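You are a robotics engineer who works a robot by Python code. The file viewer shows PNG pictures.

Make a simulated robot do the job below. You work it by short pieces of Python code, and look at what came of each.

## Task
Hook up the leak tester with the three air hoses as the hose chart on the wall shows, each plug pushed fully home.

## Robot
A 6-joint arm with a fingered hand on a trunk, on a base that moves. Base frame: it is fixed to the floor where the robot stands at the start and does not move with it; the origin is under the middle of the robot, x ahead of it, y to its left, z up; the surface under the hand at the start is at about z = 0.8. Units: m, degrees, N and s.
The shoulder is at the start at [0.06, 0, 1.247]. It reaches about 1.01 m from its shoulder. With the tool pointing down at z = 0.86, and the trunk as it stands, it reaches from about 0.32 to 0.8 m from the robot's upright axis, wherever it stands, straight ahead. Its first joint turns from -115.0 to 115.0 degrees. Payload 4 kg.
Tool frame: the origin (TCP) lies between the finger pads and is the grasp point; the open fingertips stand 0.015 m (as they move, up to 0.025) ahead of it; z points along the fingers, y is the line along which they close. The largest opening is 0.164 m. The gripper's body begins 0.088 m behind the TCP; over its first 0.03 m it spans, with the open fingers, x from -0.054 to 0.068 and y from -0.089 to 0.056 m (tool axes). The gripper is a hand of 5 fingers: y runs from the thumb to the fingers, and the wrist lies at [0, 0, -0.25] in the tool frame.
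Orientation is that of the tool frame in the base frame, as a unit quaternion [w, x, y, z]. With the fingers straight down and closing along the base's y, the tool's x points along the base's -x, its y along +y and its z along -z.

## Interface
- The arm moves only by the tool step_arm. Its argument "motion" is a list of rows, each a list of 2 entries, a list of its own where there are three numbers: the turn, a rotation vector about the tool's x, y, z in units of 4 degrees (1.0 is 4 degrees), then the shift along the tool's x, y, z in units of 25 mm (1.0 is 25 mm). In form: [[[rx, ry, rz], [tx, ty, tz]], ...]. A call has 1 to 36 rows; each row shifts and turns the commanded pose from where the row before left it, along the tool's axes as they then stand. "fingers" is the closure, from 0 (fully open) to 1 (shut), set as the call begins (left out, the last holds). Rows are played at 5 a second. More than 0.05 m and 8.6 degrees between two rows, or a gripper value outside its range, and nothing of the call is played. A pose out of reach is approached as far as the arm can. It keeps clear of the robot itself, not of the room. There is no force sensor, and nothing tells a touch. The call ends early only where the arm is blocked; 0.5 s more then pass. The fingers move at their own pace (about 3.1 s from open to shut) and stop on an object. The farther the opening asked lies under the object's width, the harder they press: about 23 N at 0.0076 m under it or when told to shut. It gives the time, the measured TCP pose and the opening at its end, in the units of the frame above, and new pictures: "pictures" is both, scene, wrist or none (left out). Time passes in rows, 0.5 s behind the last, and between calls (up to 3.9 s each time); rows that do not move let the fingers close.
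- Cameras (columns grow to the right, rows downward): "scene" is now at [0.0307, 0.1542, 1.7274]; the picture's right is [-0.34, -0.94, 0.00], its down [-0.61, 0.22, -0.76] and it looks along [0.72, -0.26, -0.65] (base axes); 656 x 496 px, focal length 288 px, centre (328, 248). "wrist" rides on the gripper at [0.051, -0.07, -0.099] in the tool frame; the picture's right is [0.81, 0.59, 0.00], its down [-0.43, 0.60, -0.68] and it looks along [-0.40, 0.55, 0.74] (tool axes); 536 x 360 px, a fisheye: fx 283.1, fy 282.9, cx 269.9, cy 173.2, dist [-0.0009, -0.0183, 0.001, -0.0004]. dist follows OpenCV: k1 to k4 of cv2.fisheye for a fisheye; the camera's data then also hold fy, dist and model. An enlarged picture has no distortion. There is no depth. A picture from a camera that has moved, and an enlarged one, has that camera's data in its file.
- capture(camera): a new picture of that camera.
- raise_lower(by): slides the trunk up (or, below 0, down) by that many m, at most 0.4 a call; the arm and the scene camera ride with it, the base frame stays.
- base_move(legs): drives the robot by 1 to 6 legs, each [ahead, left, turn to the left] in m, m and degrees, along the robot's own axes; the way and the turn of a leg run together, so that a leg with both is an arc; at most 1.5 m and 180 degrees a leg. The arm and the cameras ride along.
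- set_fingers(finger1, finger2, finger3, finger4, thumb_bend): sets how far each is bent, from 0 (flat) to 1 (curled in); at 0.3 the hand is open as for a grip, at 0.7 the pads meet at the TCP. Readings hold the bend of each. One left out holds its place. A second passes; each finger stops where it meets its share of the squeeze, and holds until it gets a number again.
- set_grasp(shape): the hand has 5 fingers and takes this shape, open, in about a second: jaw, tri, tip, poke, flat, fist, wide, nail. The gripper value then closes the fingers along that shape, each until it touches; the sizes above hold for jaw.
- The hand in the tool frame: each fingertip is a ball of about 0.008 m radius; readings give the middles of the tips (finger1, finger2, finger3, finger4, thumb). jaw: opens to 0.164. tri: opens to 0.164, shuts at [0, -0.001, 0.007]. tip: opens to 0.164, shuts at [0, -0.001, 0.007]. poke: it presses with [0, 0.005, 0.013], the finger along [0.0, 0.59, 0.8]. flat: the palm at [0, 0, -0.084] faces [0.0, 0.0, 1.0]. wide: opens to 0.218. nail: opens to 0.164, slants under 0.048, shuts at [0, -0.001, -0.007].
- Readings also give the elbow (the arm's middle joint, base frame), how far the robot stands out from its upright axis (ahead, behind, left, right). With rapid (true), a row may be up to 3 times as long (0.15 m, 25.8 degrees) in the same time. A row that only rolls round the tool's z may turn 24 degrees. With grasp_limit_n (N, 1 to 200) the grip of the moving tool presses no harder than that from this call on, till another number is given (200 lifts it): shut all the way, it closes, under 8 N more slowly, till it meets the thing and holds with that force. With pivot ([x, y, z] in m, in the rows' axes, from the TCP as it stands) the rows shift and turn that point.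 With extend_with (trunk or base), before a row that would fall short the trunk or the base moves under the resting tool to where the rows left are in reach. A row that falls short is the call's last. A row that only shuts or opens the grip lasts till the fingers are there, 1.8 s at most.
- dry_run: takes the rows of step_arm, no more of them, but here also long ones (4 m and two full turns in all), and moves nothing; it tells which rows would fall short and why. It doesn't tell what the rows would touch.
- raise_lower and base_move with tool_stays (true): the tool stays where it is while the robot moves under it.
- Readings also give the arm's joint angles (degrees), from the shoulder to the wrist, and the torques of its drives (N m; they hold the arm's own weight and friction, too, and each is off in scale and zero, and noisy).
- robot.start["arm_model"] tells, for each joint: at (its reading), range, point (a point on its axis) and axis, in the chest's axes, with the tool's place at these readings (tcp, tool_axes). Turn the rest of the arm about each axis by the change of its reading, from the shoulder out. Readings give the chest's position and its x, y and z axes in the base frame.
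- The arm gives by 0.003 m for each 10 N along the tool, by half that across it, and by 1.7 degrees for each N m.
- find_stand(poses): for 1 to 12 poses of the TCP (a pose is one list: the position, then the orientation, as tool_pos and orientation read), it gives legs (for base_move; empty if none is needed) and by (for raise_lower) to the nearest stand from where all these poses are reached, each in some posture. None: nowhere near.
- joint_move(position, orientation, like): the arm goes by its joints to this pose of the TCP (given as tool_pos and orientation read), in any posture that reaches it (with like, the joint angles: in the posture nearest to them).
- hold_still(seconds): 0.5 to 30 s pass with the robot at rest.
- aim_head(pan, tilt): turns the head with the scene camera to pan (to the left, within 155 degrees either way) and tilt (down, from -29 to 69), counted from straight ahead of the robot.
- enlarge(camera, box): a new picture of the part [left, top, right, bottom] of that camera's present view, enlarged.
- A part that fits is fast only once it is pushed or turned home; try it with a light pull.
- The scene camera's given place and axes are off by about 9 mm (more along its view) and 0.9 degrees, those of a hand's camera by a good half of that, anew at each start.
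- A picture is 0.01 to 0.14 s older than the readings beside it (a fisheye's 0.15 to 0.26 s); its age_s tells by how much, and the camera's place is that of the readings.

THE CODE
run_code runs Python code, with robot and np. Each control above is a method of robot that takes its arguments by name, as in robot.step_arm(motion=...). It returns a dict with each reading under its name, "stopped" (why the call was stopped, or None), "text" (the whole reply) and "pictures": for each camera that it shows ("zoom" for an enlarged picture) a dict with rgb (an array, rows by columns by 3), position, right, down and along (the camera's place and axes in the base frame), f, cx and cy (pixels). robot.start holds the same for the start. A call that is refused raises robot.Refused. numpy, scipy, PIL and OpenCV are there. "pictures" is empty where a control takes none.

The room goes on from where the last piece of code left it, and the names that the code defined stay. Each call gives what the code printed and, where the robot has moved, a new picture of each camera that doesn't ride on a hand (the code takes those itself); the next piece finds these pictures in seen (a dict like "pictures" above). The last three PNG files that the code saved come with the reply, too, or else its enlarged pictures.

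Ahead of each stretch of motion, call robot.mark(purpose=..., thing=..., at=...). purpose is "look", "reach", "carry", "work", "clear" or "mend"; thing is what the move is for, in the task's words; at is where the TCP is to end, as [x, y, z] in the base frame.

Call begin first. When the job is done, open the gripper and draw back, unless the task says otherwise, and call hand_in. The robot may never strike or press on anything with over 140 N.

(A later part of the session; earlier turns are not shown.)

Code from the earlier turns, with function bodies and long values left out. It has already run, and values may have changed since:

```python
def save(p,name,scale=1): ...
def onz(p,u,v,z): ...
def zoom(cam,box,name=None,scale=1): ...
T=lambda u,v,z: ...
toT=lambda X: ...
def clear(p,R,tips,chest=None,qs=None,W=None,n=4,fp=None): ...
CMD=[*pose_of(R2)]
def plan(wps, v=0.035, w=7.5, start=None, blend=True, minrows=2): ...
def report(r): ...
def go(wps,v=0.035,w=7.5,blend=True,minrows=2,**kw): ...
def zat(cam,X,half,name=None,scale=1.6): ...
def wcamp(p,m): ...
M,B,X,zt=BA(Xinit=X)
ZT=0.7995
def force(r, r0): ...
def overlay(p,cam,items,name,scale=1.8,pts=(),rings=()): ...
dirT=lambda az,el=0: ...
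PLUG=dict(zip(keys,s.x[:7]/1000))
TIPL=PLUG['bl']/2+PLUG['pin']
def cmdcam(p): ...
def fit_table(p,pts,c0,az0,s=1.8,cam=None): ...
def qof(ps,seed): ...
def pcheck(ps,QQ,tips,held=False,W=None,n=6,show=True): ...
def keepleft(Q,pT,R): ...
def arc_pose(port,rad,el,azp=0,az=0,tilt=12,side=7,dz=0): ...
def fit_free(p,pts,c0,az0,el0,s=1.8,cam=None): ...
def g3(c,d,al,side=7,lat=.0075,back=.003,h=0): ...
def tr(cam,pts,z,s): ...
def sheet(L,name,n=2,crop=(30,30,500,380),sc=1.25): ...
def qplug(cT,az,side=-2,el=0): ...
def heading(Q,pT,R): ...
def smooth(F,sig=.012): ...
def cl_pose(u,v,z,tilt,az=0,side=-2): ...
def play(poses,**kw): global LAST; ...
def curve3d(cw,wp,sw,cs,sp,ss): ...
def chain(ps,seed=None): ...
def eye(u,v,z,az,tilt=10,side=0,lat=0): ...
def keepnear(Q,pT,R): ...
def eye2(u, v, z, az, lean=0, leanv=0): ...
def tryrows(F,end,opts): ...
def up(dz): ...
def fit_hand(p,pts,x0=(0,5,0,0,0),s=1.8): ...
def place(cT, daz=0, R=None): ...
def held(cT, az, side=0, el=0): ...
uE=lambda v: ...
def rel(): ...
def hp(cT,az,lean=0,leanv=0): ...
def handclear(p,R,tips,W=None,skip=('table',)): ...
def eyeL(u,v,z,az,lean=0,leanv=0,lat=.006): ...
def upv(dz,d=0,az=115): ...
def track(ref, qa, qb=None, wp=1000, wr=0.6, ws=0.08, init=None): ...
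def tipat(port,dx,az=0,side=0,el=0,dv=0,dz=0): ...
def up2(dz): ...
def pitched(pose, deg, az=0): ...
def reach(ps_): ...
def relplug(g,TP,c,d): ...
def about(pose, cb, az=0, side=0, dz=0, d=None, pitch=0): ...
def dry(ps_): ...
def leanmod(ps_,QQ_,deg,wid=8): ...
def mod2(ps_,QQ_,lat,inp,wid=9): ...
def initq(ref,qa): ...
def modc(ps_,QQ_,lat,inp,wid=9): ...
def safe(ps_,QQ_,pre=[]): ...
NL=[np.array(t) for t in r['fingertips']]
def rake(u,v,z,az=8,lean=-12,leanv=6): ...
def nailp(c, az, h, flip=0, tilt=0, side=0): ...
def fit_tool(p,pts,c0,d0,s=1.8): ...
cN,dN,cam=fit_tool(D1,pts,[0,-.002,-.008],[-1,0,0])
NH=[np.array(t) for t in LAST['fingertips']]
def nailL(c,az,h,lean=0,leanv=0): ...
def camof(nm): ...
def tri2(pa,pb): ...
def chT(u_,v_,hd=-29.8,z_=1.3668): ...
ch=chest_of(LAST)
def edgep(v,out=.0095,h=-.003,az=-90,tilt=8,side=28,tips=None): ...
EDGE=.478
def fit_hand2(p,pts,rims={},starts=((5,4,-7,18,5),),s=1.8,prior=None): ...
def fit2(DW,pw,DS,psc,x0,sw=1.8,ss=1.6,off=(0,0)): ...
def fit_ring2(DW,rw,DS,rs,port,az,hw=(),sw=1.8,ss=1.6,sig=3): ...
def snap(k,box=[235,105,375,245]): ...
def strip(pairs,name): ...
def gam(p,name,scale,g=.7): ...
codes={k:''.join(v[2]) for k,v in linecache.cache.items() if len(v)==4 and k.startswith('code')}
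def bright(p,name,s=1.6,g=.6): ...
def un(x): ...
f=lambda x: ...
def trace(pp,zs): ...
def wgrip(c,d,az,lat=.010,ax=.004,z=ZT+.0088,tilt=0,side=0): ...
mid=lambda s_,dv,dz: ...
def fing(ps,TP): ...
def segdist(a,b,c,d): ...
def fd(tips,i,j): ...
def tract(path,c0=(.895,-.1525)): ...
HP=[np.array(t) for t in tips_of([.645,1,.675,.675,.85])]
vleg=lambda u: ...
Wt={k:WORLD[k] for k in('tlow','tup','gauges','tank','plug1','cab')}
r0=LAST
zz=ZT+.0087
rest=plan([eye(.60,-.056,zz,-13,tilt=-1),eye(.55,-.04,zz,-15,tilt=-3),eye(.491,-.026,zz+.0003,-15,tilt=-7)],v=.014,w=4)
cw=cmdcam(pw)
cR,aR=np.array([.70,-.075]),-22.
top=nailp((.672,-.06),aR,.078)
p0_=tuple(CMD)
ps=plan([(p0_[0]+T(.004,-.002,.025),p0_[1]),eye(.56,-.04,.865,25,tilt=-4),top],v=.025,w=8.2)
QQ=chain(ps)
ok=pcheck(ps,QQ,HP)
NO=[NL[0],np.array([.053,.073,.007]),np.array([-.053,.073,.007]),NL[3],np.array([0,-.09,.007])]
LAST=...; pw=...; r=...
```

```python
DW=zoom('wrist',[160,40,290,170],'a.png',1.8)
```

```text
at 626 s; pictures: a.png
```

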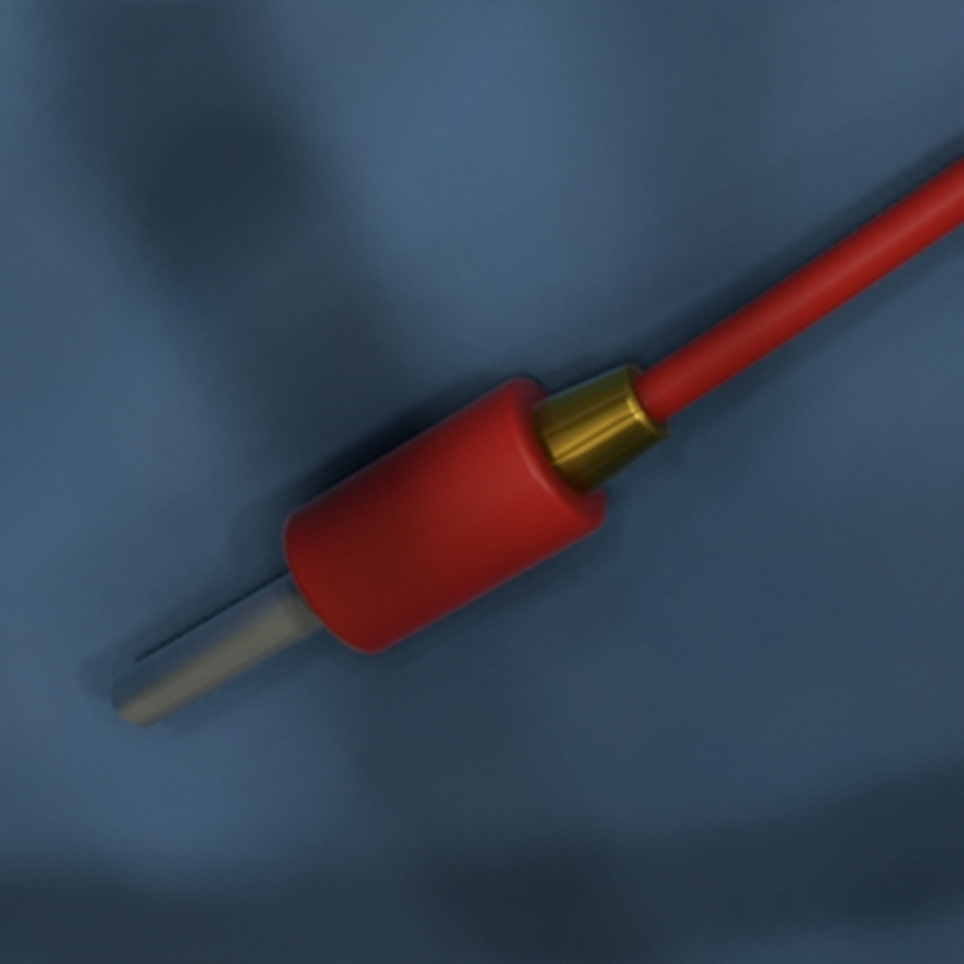

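```python
pts=dict(bar=[(515,379),(450,417),(380,460),(298,511),(284,540),(292,580),(335,638),(370,654),(440,617),(520,573),(595,528),(606,505)],pin=[(280,580),(200,629),(120,680),(111,703),(140,727),(230,678),(318,632)],fer=[(545,398),(585,381),(628,364),(665,436),(630,463),(595,489)])
cR,aR=fit_table(DW,pts,(.70,-.075),-28)
cF,dF=fit_free(DW,pts,T(*cR,ZT+.0078),aR,0)
overlay(DW,cmdcam(DW),[(T(*cR,ZT+PLUG['br']),dirT(aR))],'a.png')
for da in(0,4,8): print(da,clear(*nailp(cR,aR+da,0),NL,ch,np.array(LAST['joint angles']),W=Wt,n=3)[2])
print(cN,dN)
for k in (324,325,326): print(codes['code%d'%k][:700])
```

```text
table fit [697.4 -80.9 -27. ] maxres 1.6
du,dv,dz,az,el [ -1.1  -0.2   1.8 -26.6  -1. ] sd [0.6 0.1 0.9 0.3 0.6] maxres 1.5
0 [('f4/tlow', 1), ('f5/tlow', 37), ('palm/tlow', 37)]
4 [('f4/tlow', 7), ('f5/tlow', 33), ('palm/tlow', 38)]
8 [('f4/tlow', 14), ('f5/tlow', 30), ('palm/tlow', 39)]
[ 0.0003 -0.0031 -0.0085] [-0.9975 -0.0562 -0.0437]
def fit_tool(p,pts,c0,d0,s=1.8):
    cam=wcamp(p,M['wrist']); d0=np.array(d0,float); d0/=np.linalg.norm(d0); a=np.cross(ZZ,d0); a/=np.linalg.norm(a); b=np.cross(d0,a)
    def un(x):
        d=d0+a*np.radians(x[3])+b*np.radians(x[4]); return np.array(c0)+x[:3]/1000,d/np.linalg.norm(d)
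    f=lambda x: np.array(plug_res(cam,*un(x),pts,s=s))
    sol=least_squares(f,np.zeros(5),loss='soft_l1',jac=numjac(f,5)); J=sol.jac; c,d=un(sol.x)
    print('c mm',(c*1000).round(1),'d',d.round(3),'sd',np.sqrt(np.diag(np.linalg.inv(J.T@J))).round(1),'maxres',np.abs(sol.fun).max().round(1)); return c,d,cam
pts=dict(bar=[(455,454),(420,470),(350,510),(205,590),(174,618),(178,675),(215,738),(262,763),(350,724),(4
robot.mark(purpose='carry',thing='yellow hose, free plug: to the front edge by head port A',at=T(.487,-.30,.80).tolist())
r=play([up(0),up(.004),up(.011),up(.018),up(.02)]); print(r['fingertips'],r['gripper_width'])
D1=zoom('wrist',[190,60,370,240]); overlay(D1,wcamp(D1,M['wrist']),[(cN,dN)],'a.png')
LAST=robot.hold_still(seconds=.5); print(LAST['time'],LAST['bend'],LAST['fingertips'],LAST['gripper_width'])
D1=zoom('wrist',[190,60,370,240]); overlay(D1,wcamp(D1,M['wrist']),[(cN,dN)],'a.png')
at 626 s; pictures: a.png
```

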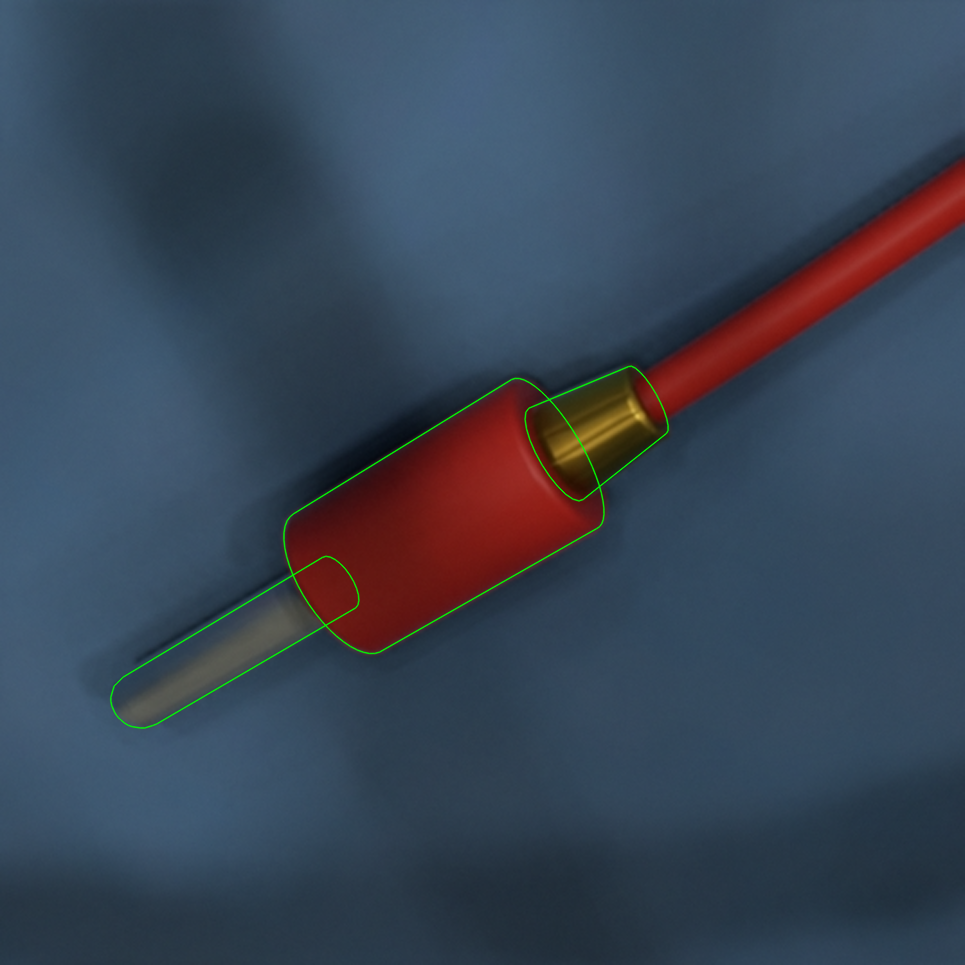

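```python
cR=np.array([.6968,-.0810]); aG=-20.
hov=nailp(cR,aG,.022)
ps=plan([nailp(cR-[.004,-.002],aG,.045),hov],v=.0055)
print(len(ps))
r=play(ps,fingers=.835); print(r['bend'],r['fingertips'],r['gripper_width'])
D1=zoom('wrist',[190,60,370,240]); overlay(D1,cmdcam(D1),[(T(*cR,ZT+PLUG['br']),dirT(aR))],'a.png')
```

```text
15
t 629.3 stop None T [ 0.6972 -0.0797  0.8227] err(mm,T) [-0.2 -0.6  1.2] rot [-0.1 -0.2 -0.1] w 0.0274 q [-44.0, 76.8, 0.0, 74.4, -0.1, 28.4, -63.5] tau [1.21, -27.51, 2.09, -6.48, 0.08, 0.09, -0.23]
[0.02, 0.7, 0.7, 0.0, 0.57] [[0.1098, -0.0355, -0.0084], [0.0134, 0.0168, -0.0067], [-0.0133, 0.0175, -0.0082], [-0.1112, -0.0354, -0.0085], [-0.0007, -0.0219, -0.0079]] 0.0274
at 629 s; pictures: scene, a.png
```

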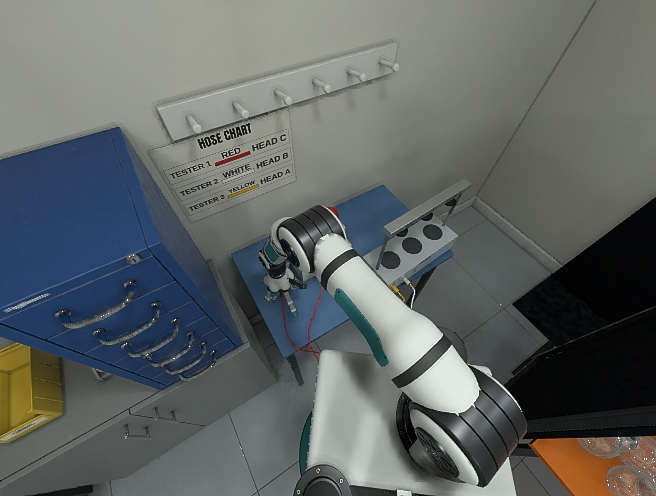

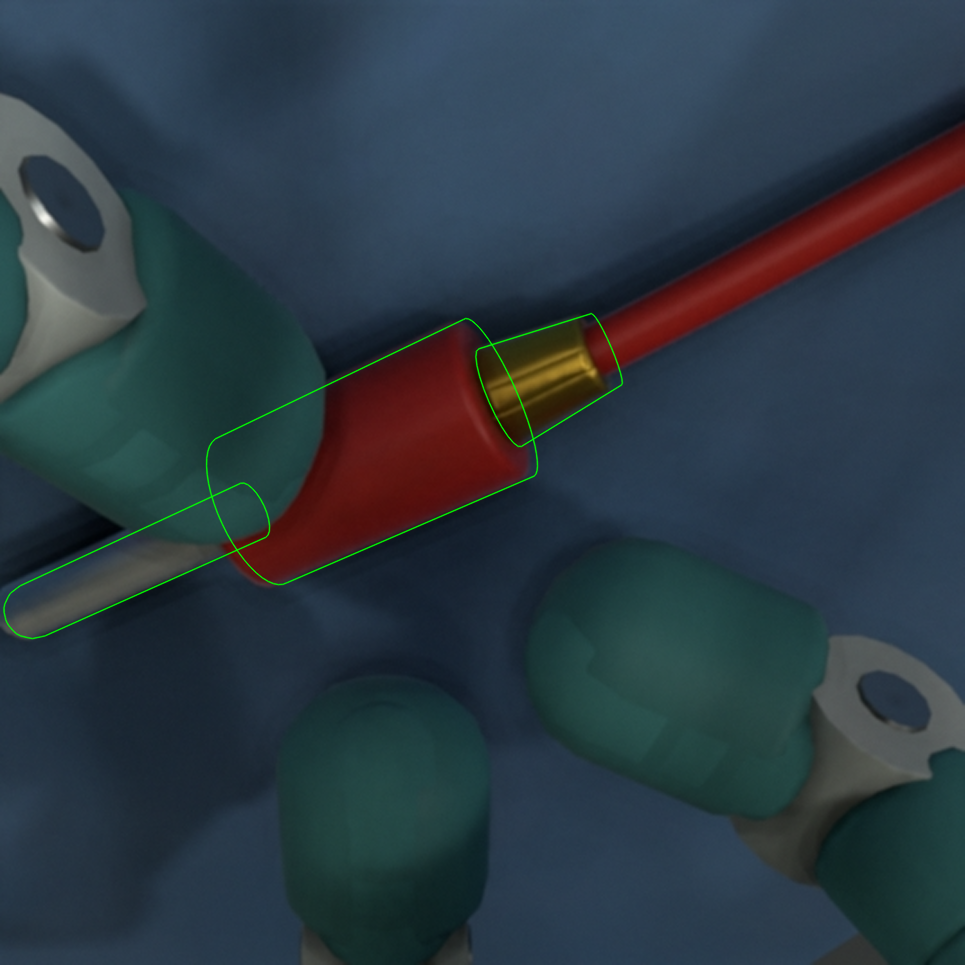

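```python
r0=r; cR2=cR+toT(dirT(aR))[:2]*.001
g=nailp(cR2,aG,-.0005)
r=go([nailp(cR2,aG,.006),g],v=.008,blend=False); print(force(r,r0),r['fingertips'])
r=play([g],fingers=1.0,grasp_limit_n=5); print(force(r,r0),r['fingertips'],r['gripper_width'])
D1=zoom('wrist',[190,60,370,240],'b.png',1.8)
if .009<r['gripper_width']<.02:
    robot.mark(purpose='carry',thing='red hose, free plug: to the front edge for a deeper grip',at=T(.50,-.235,.80).tolist())
    r=play([up(0),up(.004),up(.011),up(.018),up(.022),up(.022)]); print(r['fingertips'],r['gripper_width'])
    D1=zoom('wrist',[190,60,370,240]); overlay(D1,wcamp(D1,M['wrist']),[(cN,dN)],'a.png')
```

```text
t 630.7 stop None T [ 0.699  -0.08    0.8002] err(mm,T) [ 0.7 -0.4  1.2] rot [-0.2 -0.3 -0.1] w 0.0277 q [-43.9, 80.3, 0.0, 70.9, 0.0, 28.4, -63.6] tau [0.7, -26.5, 2.04, -6.51, 0.2, 0.11, -0.22]
[ 0.   0.9 -1.4] [[0.1108, -0.0357, -0.0088], [0.0123, 0.0172, -0.0082], [-0.0133, 0.0175, -0.0082], [-0.112, -0.0359, -0.0092], [-0.0007, -0.0219, -0.0079]]
t 631.4 stop None T [ 0.6991 -0.0797  0.8007] err(mm,T) [ 0.7 -0.1  1.7] rot [-0.1 -0.3 -0.1] w 0.0155 q [-44.0, 80.3, 0.0, 70.9, 0.0, 28.4, -63.6] tau [1.46, -25.66, 2.09, -5.91, 0.08, 0.15, -0.26]
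[-0.1 -0.3 -2.8] [[0.1122, -0.0371, -0.0093], [0.0101, 0.0134, -0.0068], [-0.009, 0.0117, -0.0067], [-0.1117, -0.0358, -0.0098], [0.0, -0.0163, -0.0071]] 0.0155
t 633.1 stop None T [ 0.7003 -0.08    0.8214] err(mm,T) [ 2.  -0.5  0.4] rot [-0.1 -0.2 -0.1] w 0.0156 q [-44.0, 77.0, 0.0, 74.0, -0.1, 28.6, -63.6] tau [1.25, -26.84, 1.95, -6.76, 0.12, 0.19, -0.25]
[[0.095, -0.0304, 0.0022], [0.0092, 0.0118, -0.0079], [-0.0079, 0.0112, -0.0086], [-0.0972, -0.0306, 0.0011], [-0.0004, -0.0158, -0.0073]] 0.0156
at 633 s; pictures: scene, b.png, a.png
```

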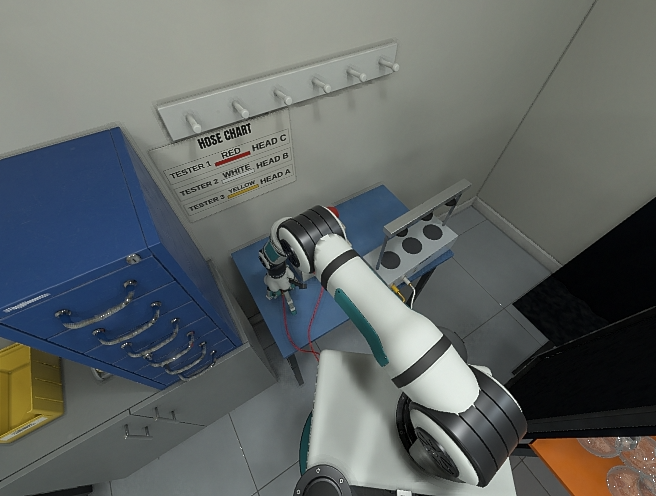

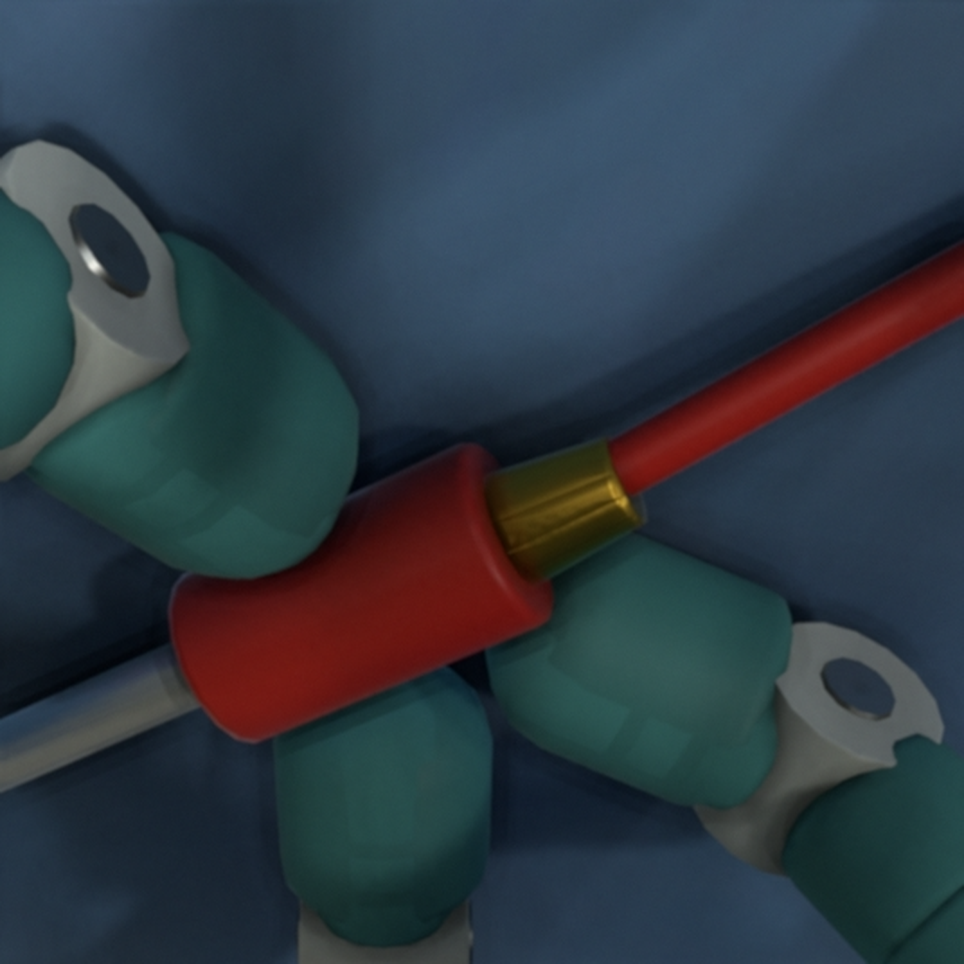

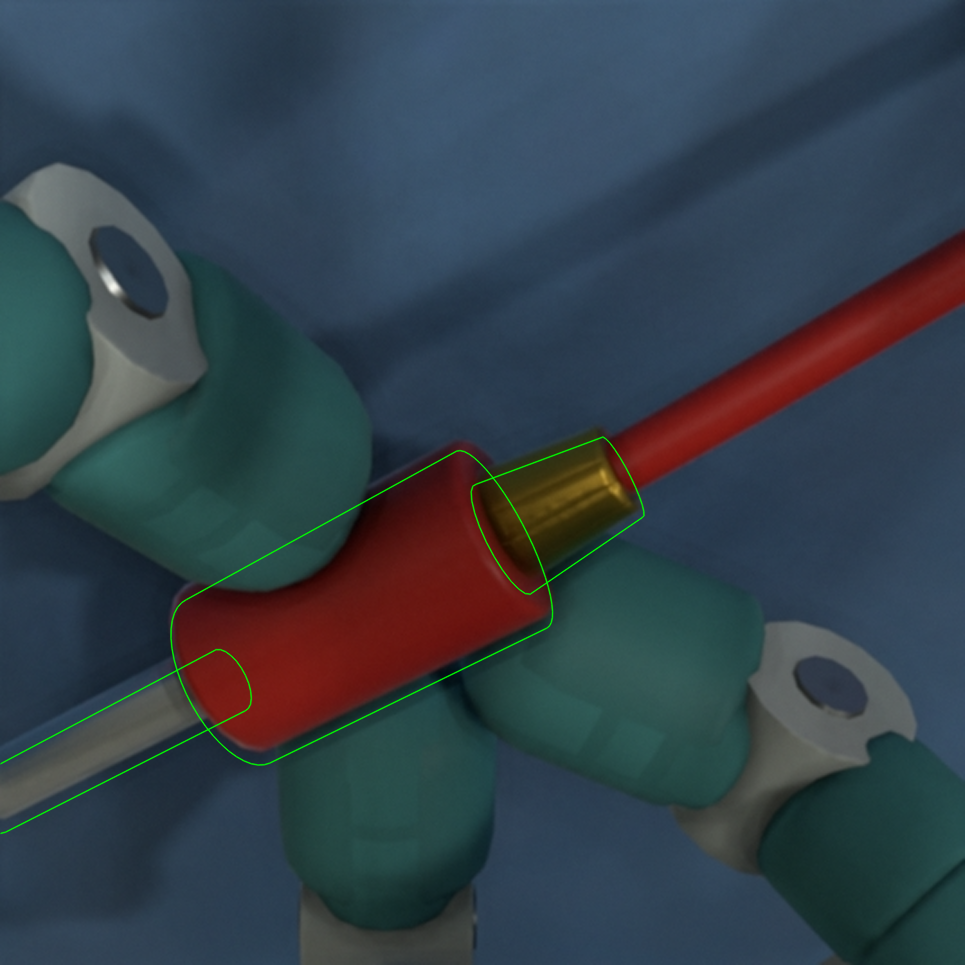

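```python
print(np.round(NH,4)); print(LAST['bend'],LAST['fingertips'])
DS=zat('scene',T(.56,-.10,.80),70,'b.png',1.6)
pw=robot.capture(camera='wrist')['pictures']['wrist']; save(pw,'a.png',2)
print(robot.capture(camera='wrist').keys())
```

```text
[[ 0.0943 -0.0303  0.0026]
 [ 0.0093  0.013  -0.008 ]
 [-0.007   0.0122 -0.0085]
 [-0.097  -0.0322  0.0024]
 [ 0.0002 -0.0162 -0.0083]]
[0.22, 0.72, 0.73, 0.2, 0.6] [[0.095, -0.0304, 0.0022], [0.0092, 0.0118, -0.0079], [-0.0079, 0.0112, -0.0086], [-0.0972, -0.0306, 0.0011], [-0.0004, -0.0158, -0.0073]]
dict_keys(['stopped', 'text', 'taken', 'pictures'])
at 633 s; pictures: b.png, a.png
```

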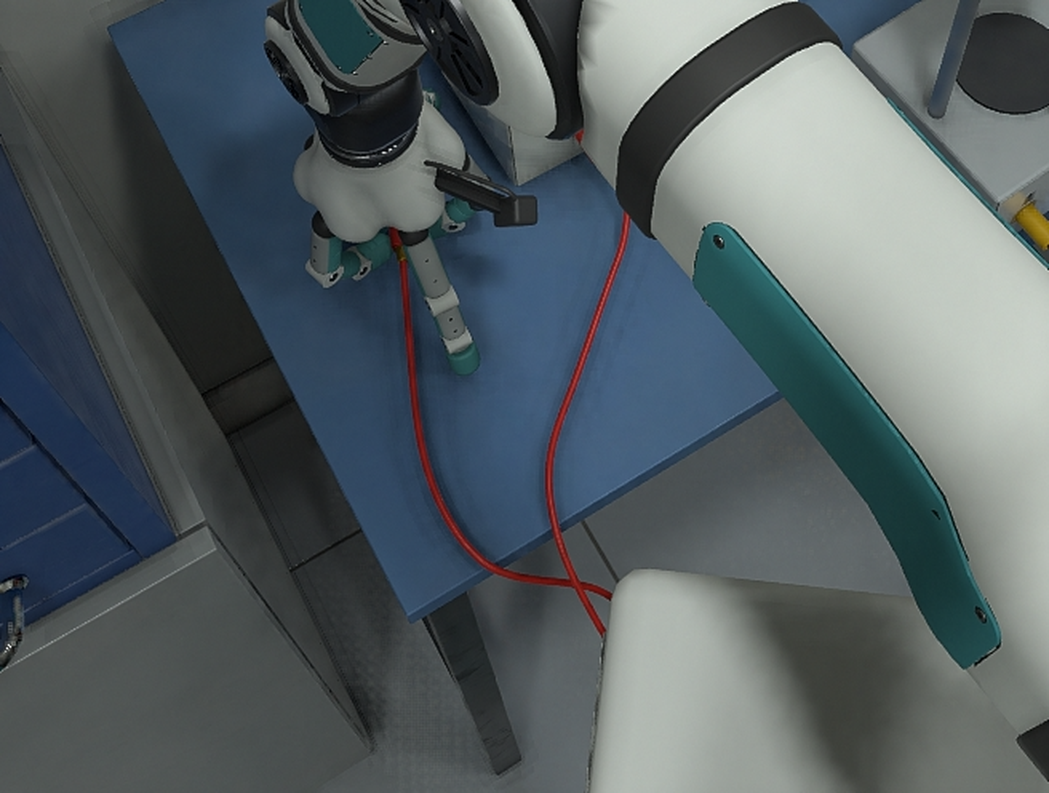

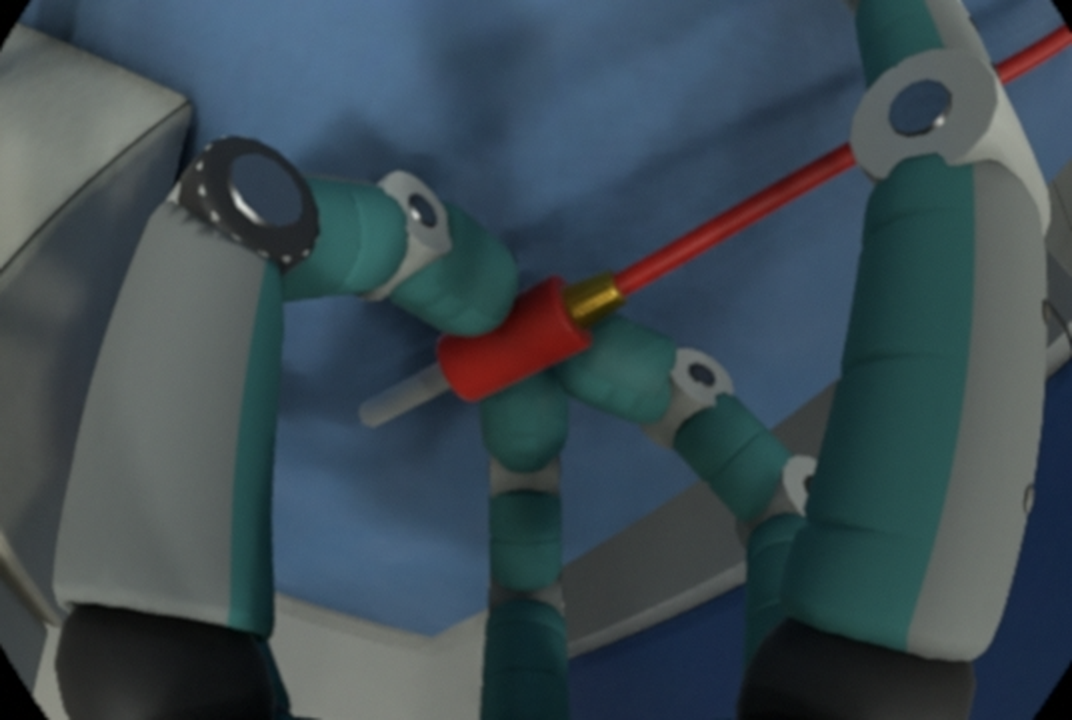

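```python
NH=[np.array(t) for t in LAST['fingertips']]; cH,dH=cN.copy(),dN.copy()
VE=-.22
Wp=[nailL((.66,-.072),-28,.058,0),nailL((.607,-.112),-50,.074,1),nailL((.552,-.168),-72,.062,4),nailL((.507,-.21),-88,.03,6),nailL((.499,VE),-90,.012,6)]
ps=plan(Wp,v=.02,w=6); QQ=chain(ps); ok=pcheck(ps,QQ,NH,held=True,n=8); print(QQ[::2].round(0))
if ok:
    r=play(ps+[ps[-1]]); print(r['gripper_width'])
    pw=robot.capture(camera='wrist')['pictures']['wrist']; save(pw,'a.png',2)
    DS=zat('scene',T(.54,-.17,.80),60,'b.png',1.6)
```

```text
17 rows [('f4/tlow', (-4, 4)), ('f1/table', (6, 16)), ('f4/plug1', (23, 6)), ('f4/tup', (30, 3)), ('f4/gauges', (53, 4)), ('f4/plug2', (62, 8)), ('palm/tank', (72, 0)), ('f4/head', (86, 16))]
qmin [-45.  62.   0.  75.  -5.  11. -63.] qmax [-27.  76.   0. 107.   0.  29.  -5.]
[[0.694, -0.079, 0.825], [0.656, -0.075, 0.858], [0.614, -0.107, 0.871], [0.573, -0.148, 0.866], [0.533, -0.187, 0.847], [0.503, -0.217, 0.816]]
every row is in reach
[[-44.  76.   0.  75.   0.  29. -63.]
 [-45.  71.   0.  83.   0.  26. -57.]
 [-44.  66.   0.  91.   0.  23. -48.]
 [-42.  63.   0.  98.   0.  20. -38.]
 [-39.  62.   0. 102.  -0.  18. -30.]
 [-35.  62.   0. 105.  -0.  16. -22.]
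 [-32.  64.   0. 107.  -2.  14. -14.]
 [-29.  66.   0. 107.  -4.  12.  -7.]
 [-27.  69.   0. 106.  -5.  11.  -5.]]
t 636.9 stop None T [ 0.502  -0.2207  0.8118] err(mm,T) [ 1.  -0.7  0.5] rot [-0.  -0.1 -0.1] w 0.0153 q [-27.0, 68.3, 0.0, 106.7, -5.6, 10.9, -5.0] tau [0.82, -22.61, 1.98, -2.26, 0.05, 0.26, -0.21]
0.0153
at 637 s; pictures: scene, a.png, b.png
```

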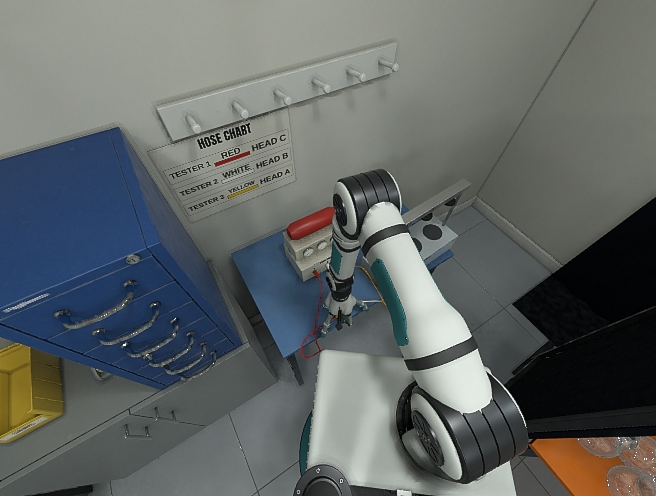

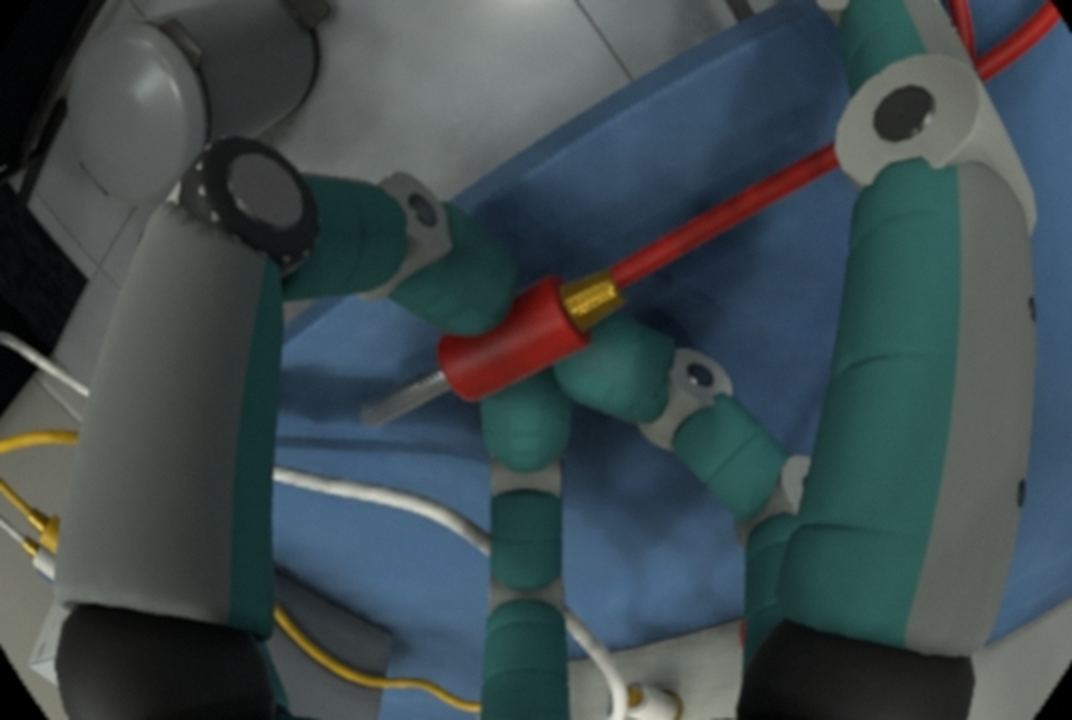

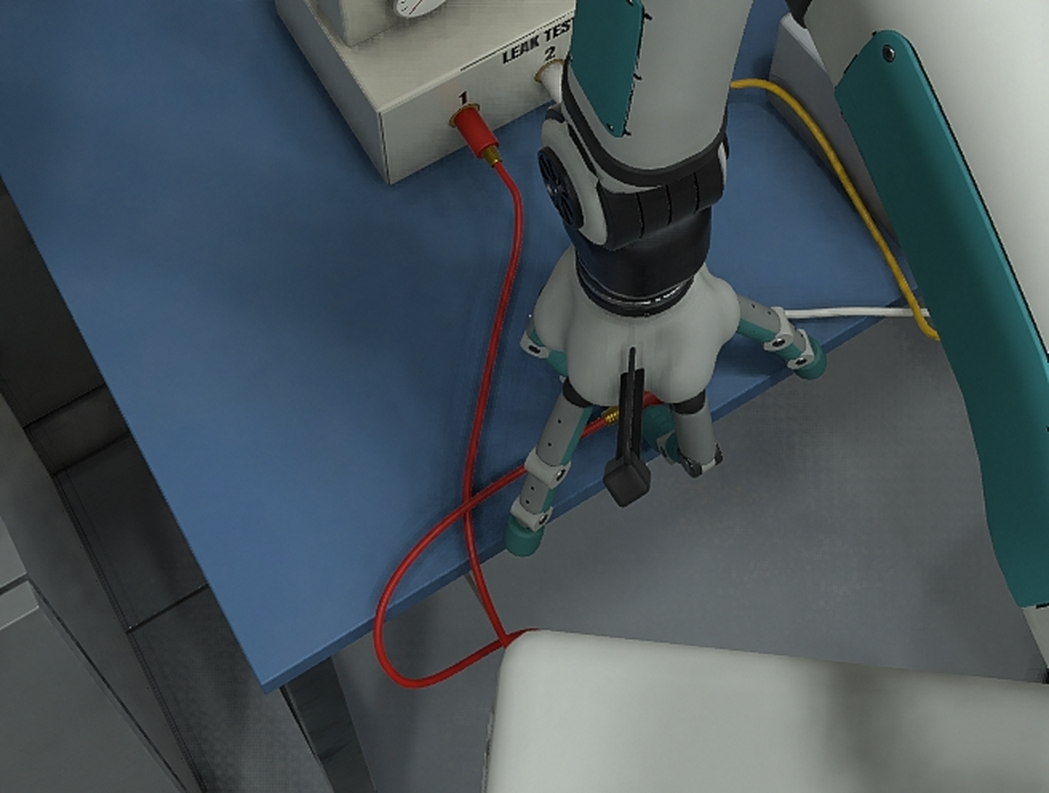

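```python
g=nailL((.4915,VE),-90,.0022,4)
print(clear(*g,NH,ch,np.array(LAST['joint angles']),n=6)[2],'barrel',toT(g[0]+g[1]@cN))
r0=r
r=go([nailL((.493,VE),-90,.007,5),g],v=.005); print(force(r,r0),r['fingertips'])
r=play([g,g,g],fingers=.82); print(r['fingertips'],r['gripper_width'])
LAST=robot.hold_still(seconds=.5); print(LAST['fingertips'],LAST['gripper_width'])
D1=zoom('wrist',[170,50,390,270],'a.png',1.8)
```

```text
[('f2/table', 1), ('f3/table', 2), ('f5/table', 2), ('f1/table', 6), ('f4/table', 6), ('palm/table', 84)] barrel [ 0.491  -0.2197  0.8102]
t 638.0 stop None T [ 0.4937 -0.2196  0.8026] err(mm,T) [0.2 0.4 1. ] rot [ 0.  -0.  -0.1] w 0.0153 q [-26.7, 69.4, 0.0, 108.1, -6.4, 6.3, -4.6] tau [0.88, -22.01, 2.04, -1.82, 0.06, 0.22, -0.22]
[-0.2  0.  -1.6] [[0.0943, -0.0295, 0.0026], [0.0094, 0.0133, -0.0078], [-0.0079, 0.0112, -0.0086], [-0.0931, -0.0294, 0.0036], [-0.0004, -0.0158, -0.0073]]
t 639.4 stop None T [ 0.4934 -0.2197  0.8027] err(mm,T) [-0.1  0.3  1.1] rot [ 0.  -0.  -0.1] w 0.0303 q [-26.7, 69.4, 0.0, 108.1, -6.5, 6.2, -4.5] tau [1.26, -21.96, 1.94, -2.38, 0.18, 0.24, -0.27]
[[0.1134, -0.038, -0.0114], [0.0132, 0.0191, -0.0069], [-0.0129, 0.0181, -0.0073], [-0.1125, -0.0362, -0.0108], [0.0006, -0.0228, -0.0075]] 0.0303
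[[0.1134, -0.038, -0.0114], [0.0132, 0.0191, -0.0069], [-0.0129, 0.0181, -0.0073], [-0.1125, -0.0362, -0.0108], [0.0006, -0.0228, -0.0075]] 0.0303
at 640 s; pictures: scene, a.png
```

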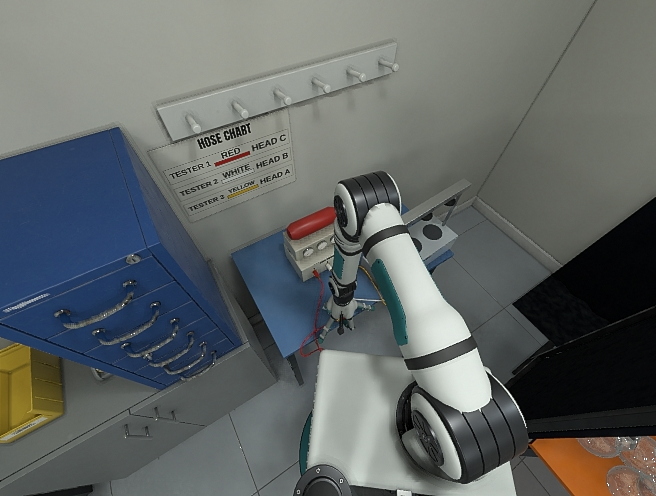

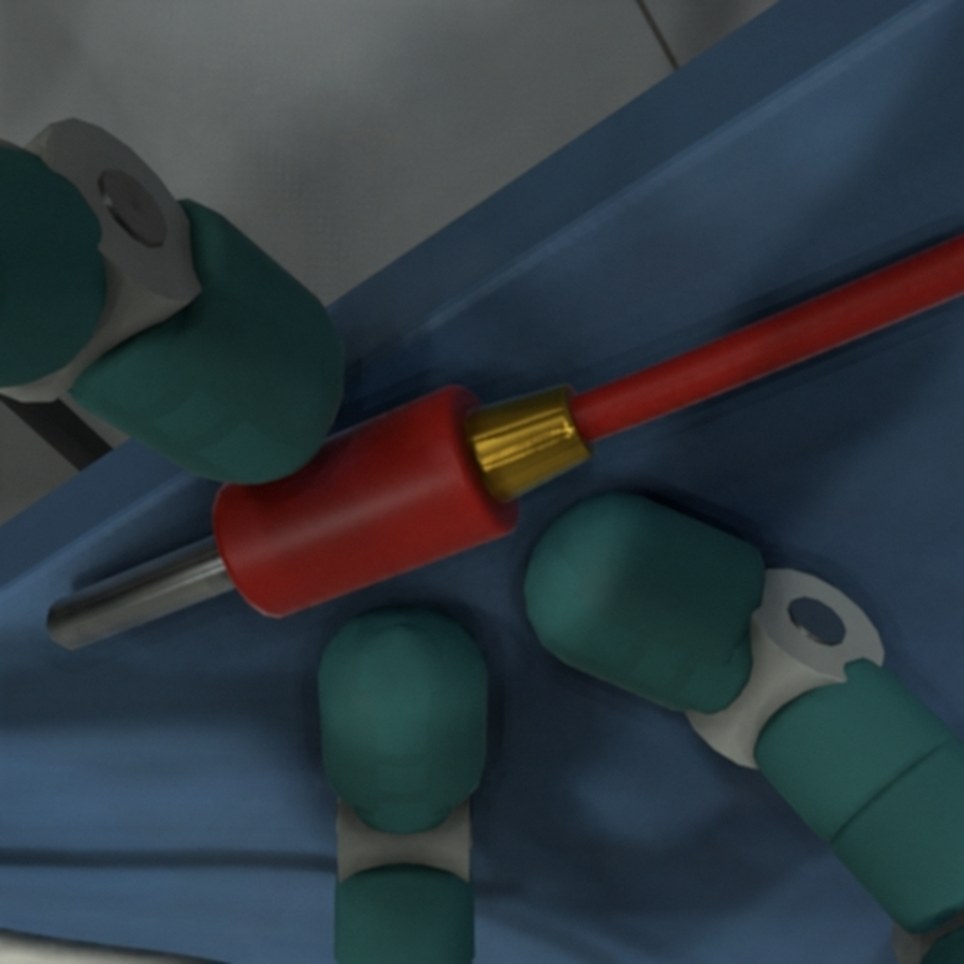

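```python
pts=dict(bar=[(450,386),(400,407),(340,433),(222,488),(214,525),(228,572),(255,607),(280,617),(360,589),(440,559),(505,534),(518,515)],pin=[(205,540),(130,572),(58,602),(48,625),(68,649),(150,620),(228,592)],fer=[(485,406),(525,396),(568,386),(592,455),(555,478),(515,498)])
c1,d1,cam=fit_tool(D1,pts,[0,-.007,-.006],[-1,-.17,0]); overlay(D1,cam,[(c1,d1)],'a.png',pts=[CMD[1].T@(T(EDGE,v_,ZT+.0015)-CMD[0]) for v_ in np.arange(-.30,-.15,.01)])
print('barrel',toT(CMD[0]+CMD[1]@c1),toT(CMD[1]@d1),'tip',toT(CMD[0]+CMD[1]@(c1+d1*TIPL)))
for i in(1,2,4):
    t_=np.array(LAST['fingertips'][i])-c1; print(i,np.linalg.norm(t_-(t_@d1)*d1).round(4))
DS=zat('scene',T(.50,-.14,.80),45,'b.png',1.6)
```

```text
c mm [ 1.1 -6.9 -6.4] d [-0.992 -0.1    0.071] sd [0.3 0.3 0.5 0.4 0.6] maxres 1.4
barrel [ 0.487  -0.2189  0.8085] [-0.1043 -0.9925 -0.0641] tip [ 0.4825 -0.2621  0.8057]
1 0.0247
2 0.0264
4 0.0158
at 640 s; pictures: a.png, b.png
```

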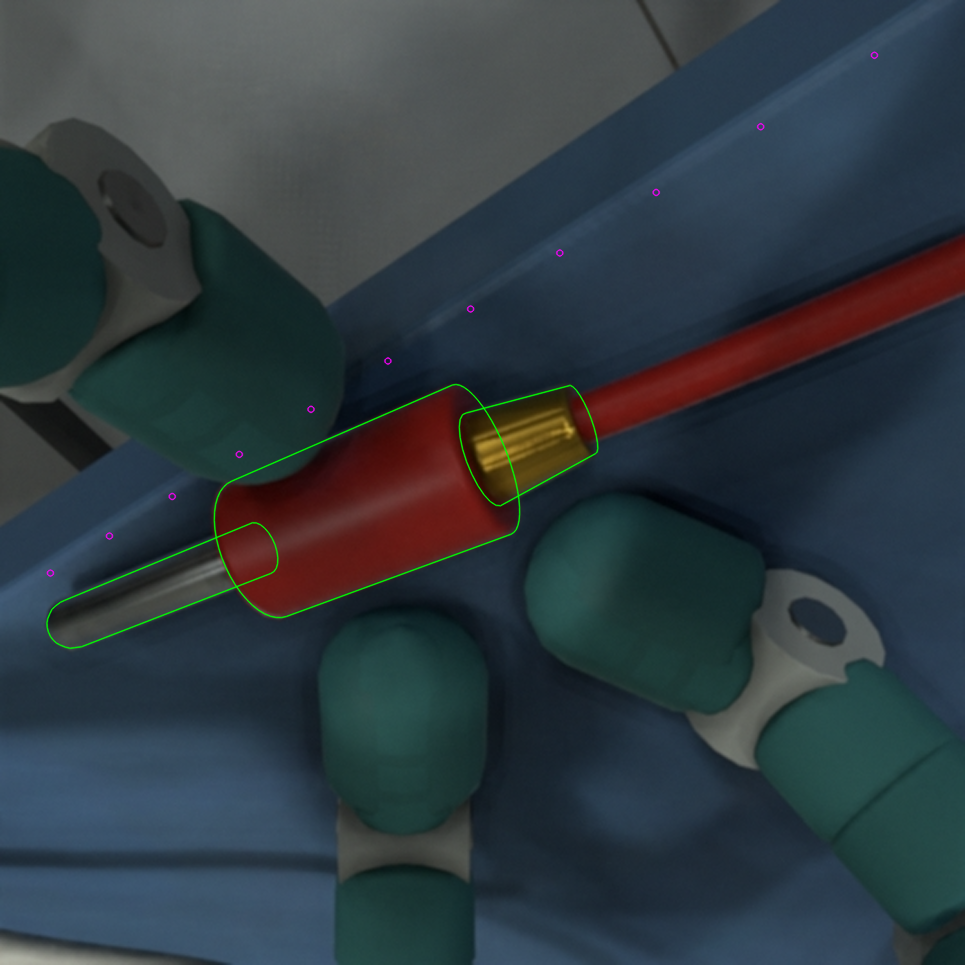

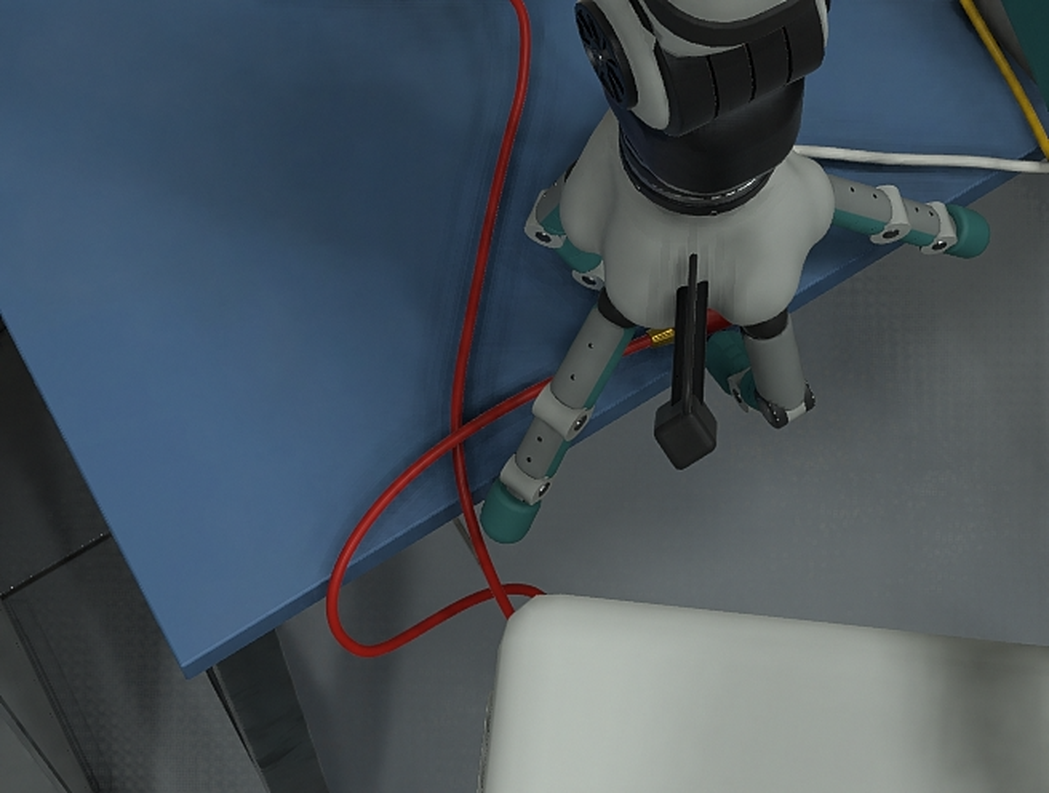

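```python
g=nailL((.507,VE),-90,.0026,4)
robot.mark(purpose='mend',thing='red hose, free plug: keep it from rolling off the edge',at=g[0].tolist())
r=go([g],v=.005); print(force(r,r0))
D0=zoom('wrist',[170,50,390,270],'b.png',1.8)
r=play([g,g,g],fingers=.72); print(r['fingertips'],r['gripper_width'])
LAST=robot.hold_still(seconds=.5); print(LAST['fingertips'],LAST['gripper_width'])
D1=zoom('wrist',[170,50,390,270],'a.png',1.8)
```

```text
t 641.3 stop None T [ 0.5088 -0.2198  0.8022] err(mm,T) [-0.2  0.2  0.2] rot [ 0.  -0.  -0.1] w 0.0303 q [-27.1, 69.7, 0.0, 105.9, -4.8, 8.2, -5.8] tau [1.67, -22.0, 2.07, -2.93, 0.2, 0.3, -0.31]
[ 0.  -1.9 -1.5]
t 642.5 stop None T [ 0.5088 -0.22    0.8023] err(mm,T) [-0.2  0.   0.3] rot [ 0.  -0.  -0.1] w 0.0474 q [-27.1, 69.7, 0.0, 105.9, -4.8, 8.2, -5.9] tau [1.22, -22.38, 2.06, -2.74, 0.14, 0.21, -0.28]
[[0.1134, -0.038, -0.0114], [0.0183, 0.0247, -0.0074], [-0.0176, 0.0249, -0.0078], [-0.1125, -0.0362, -0.0108], [0.0004, -0.0302, -0.0075]] 0.0474
[[0.1134, -0.038, -0.0114], [0.0183, 0.0247, -0.0074], [-0.0176, 0.0249, -0.0078], [-0.1125, -0.0362, -0.0108], [0.0004, -0.0302, -0.0075]] 0.0474
at 643 s; pictures: scene, b.png, a.png
```

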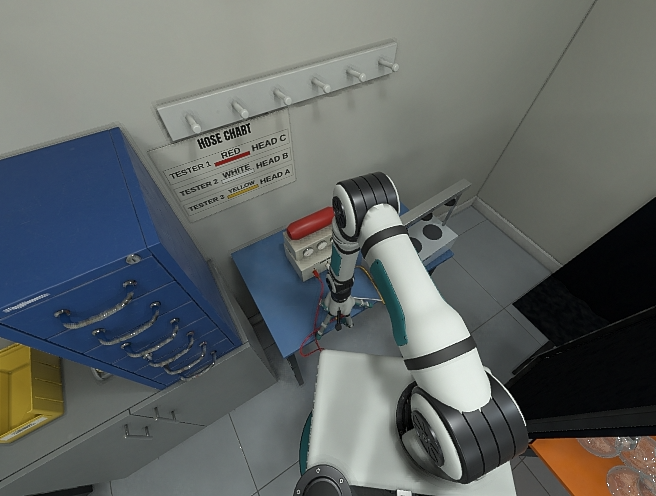

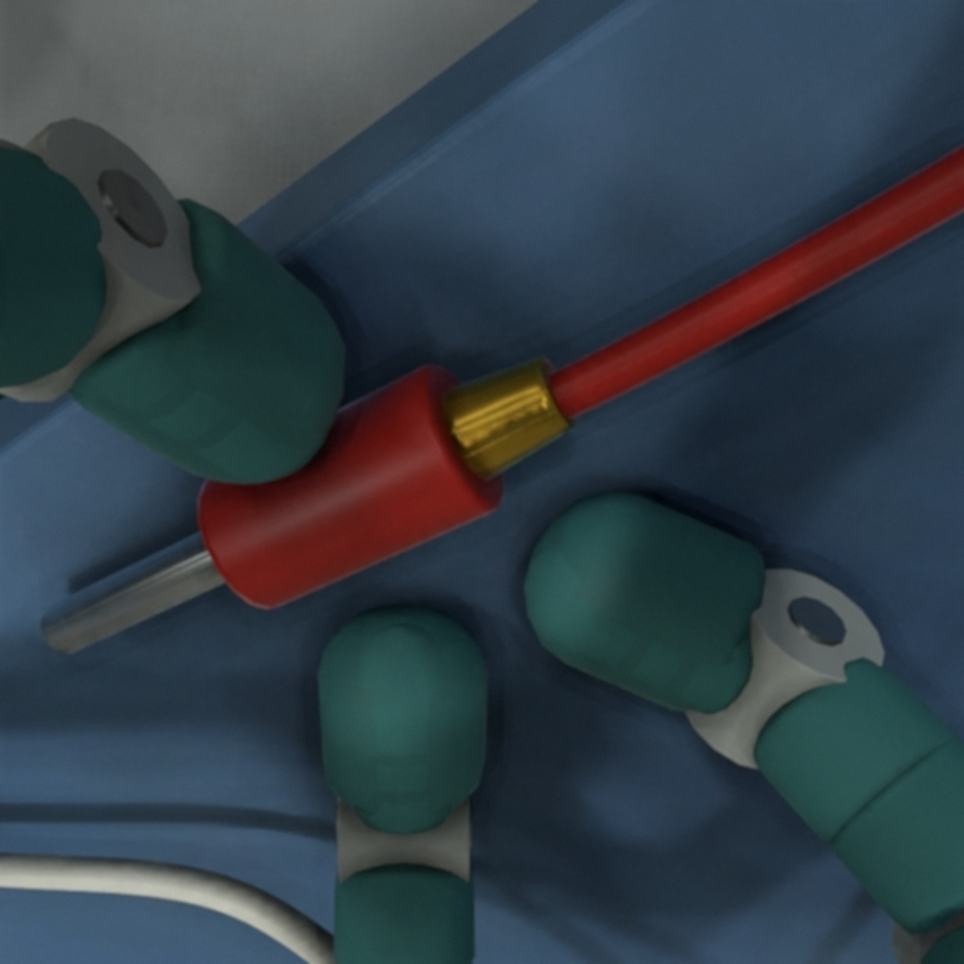

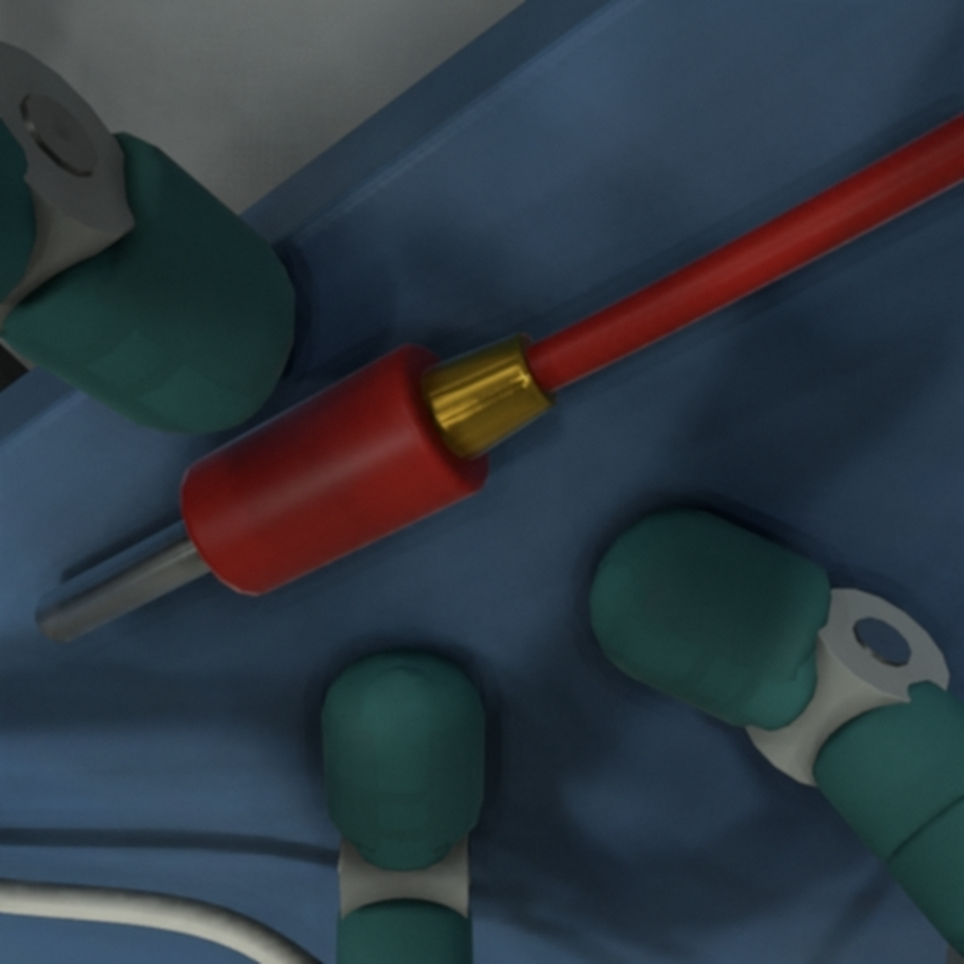

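```python
pts=dict(bar=[(408,345),(340,380),(260,426),(190,468),(181,500),(192,545),(222,583),(250,595),(330,559),(410,521),(478,487),(487,470)],pin=[(175,525),(110,561),(45,598),(36,618),(60,642),(130,607),(205,574)],fer=[(440,360),(480,347),(523,334),(552,402),(520,428),(480,455)])
c1,d1,cam=fit_tool(D1,pts,[0,-.010,-.006],[-1,-.03,0]); overlay(D1,cam,[(c1,d1)],'a.png')
print('barrel',toT(CMD[0]+CMD[1]@c1),toT(CMD[1]@d1),'tip',toT(CMD[0]+CMD[1]@(c1+d1*TIPL)))
for i in(1,2,4):
    t_=np.array(LAST['fingertips'][i])-c1; print(i,(t_@d1).round(4),np.linalg.norm(t_-(t_@d1)*d1).round(4))
```

```text
c mm [  0.4 -11.7  -5.7] d [-0.997 -0.01   0.071] sd [0.3 0.3 0.5 0.3 0.5] maxres 2.0
barrel [ 0.4978 -0.2196  0.8084] [-0.0148 -0.9974 -0.0706] tip [ 0.4971 -0.2631  0.8053]
1 -0.0184 0.0362
2 0.0174 0.0369
4 0.0 0.0186
at 643 s; pictures: a.png
```

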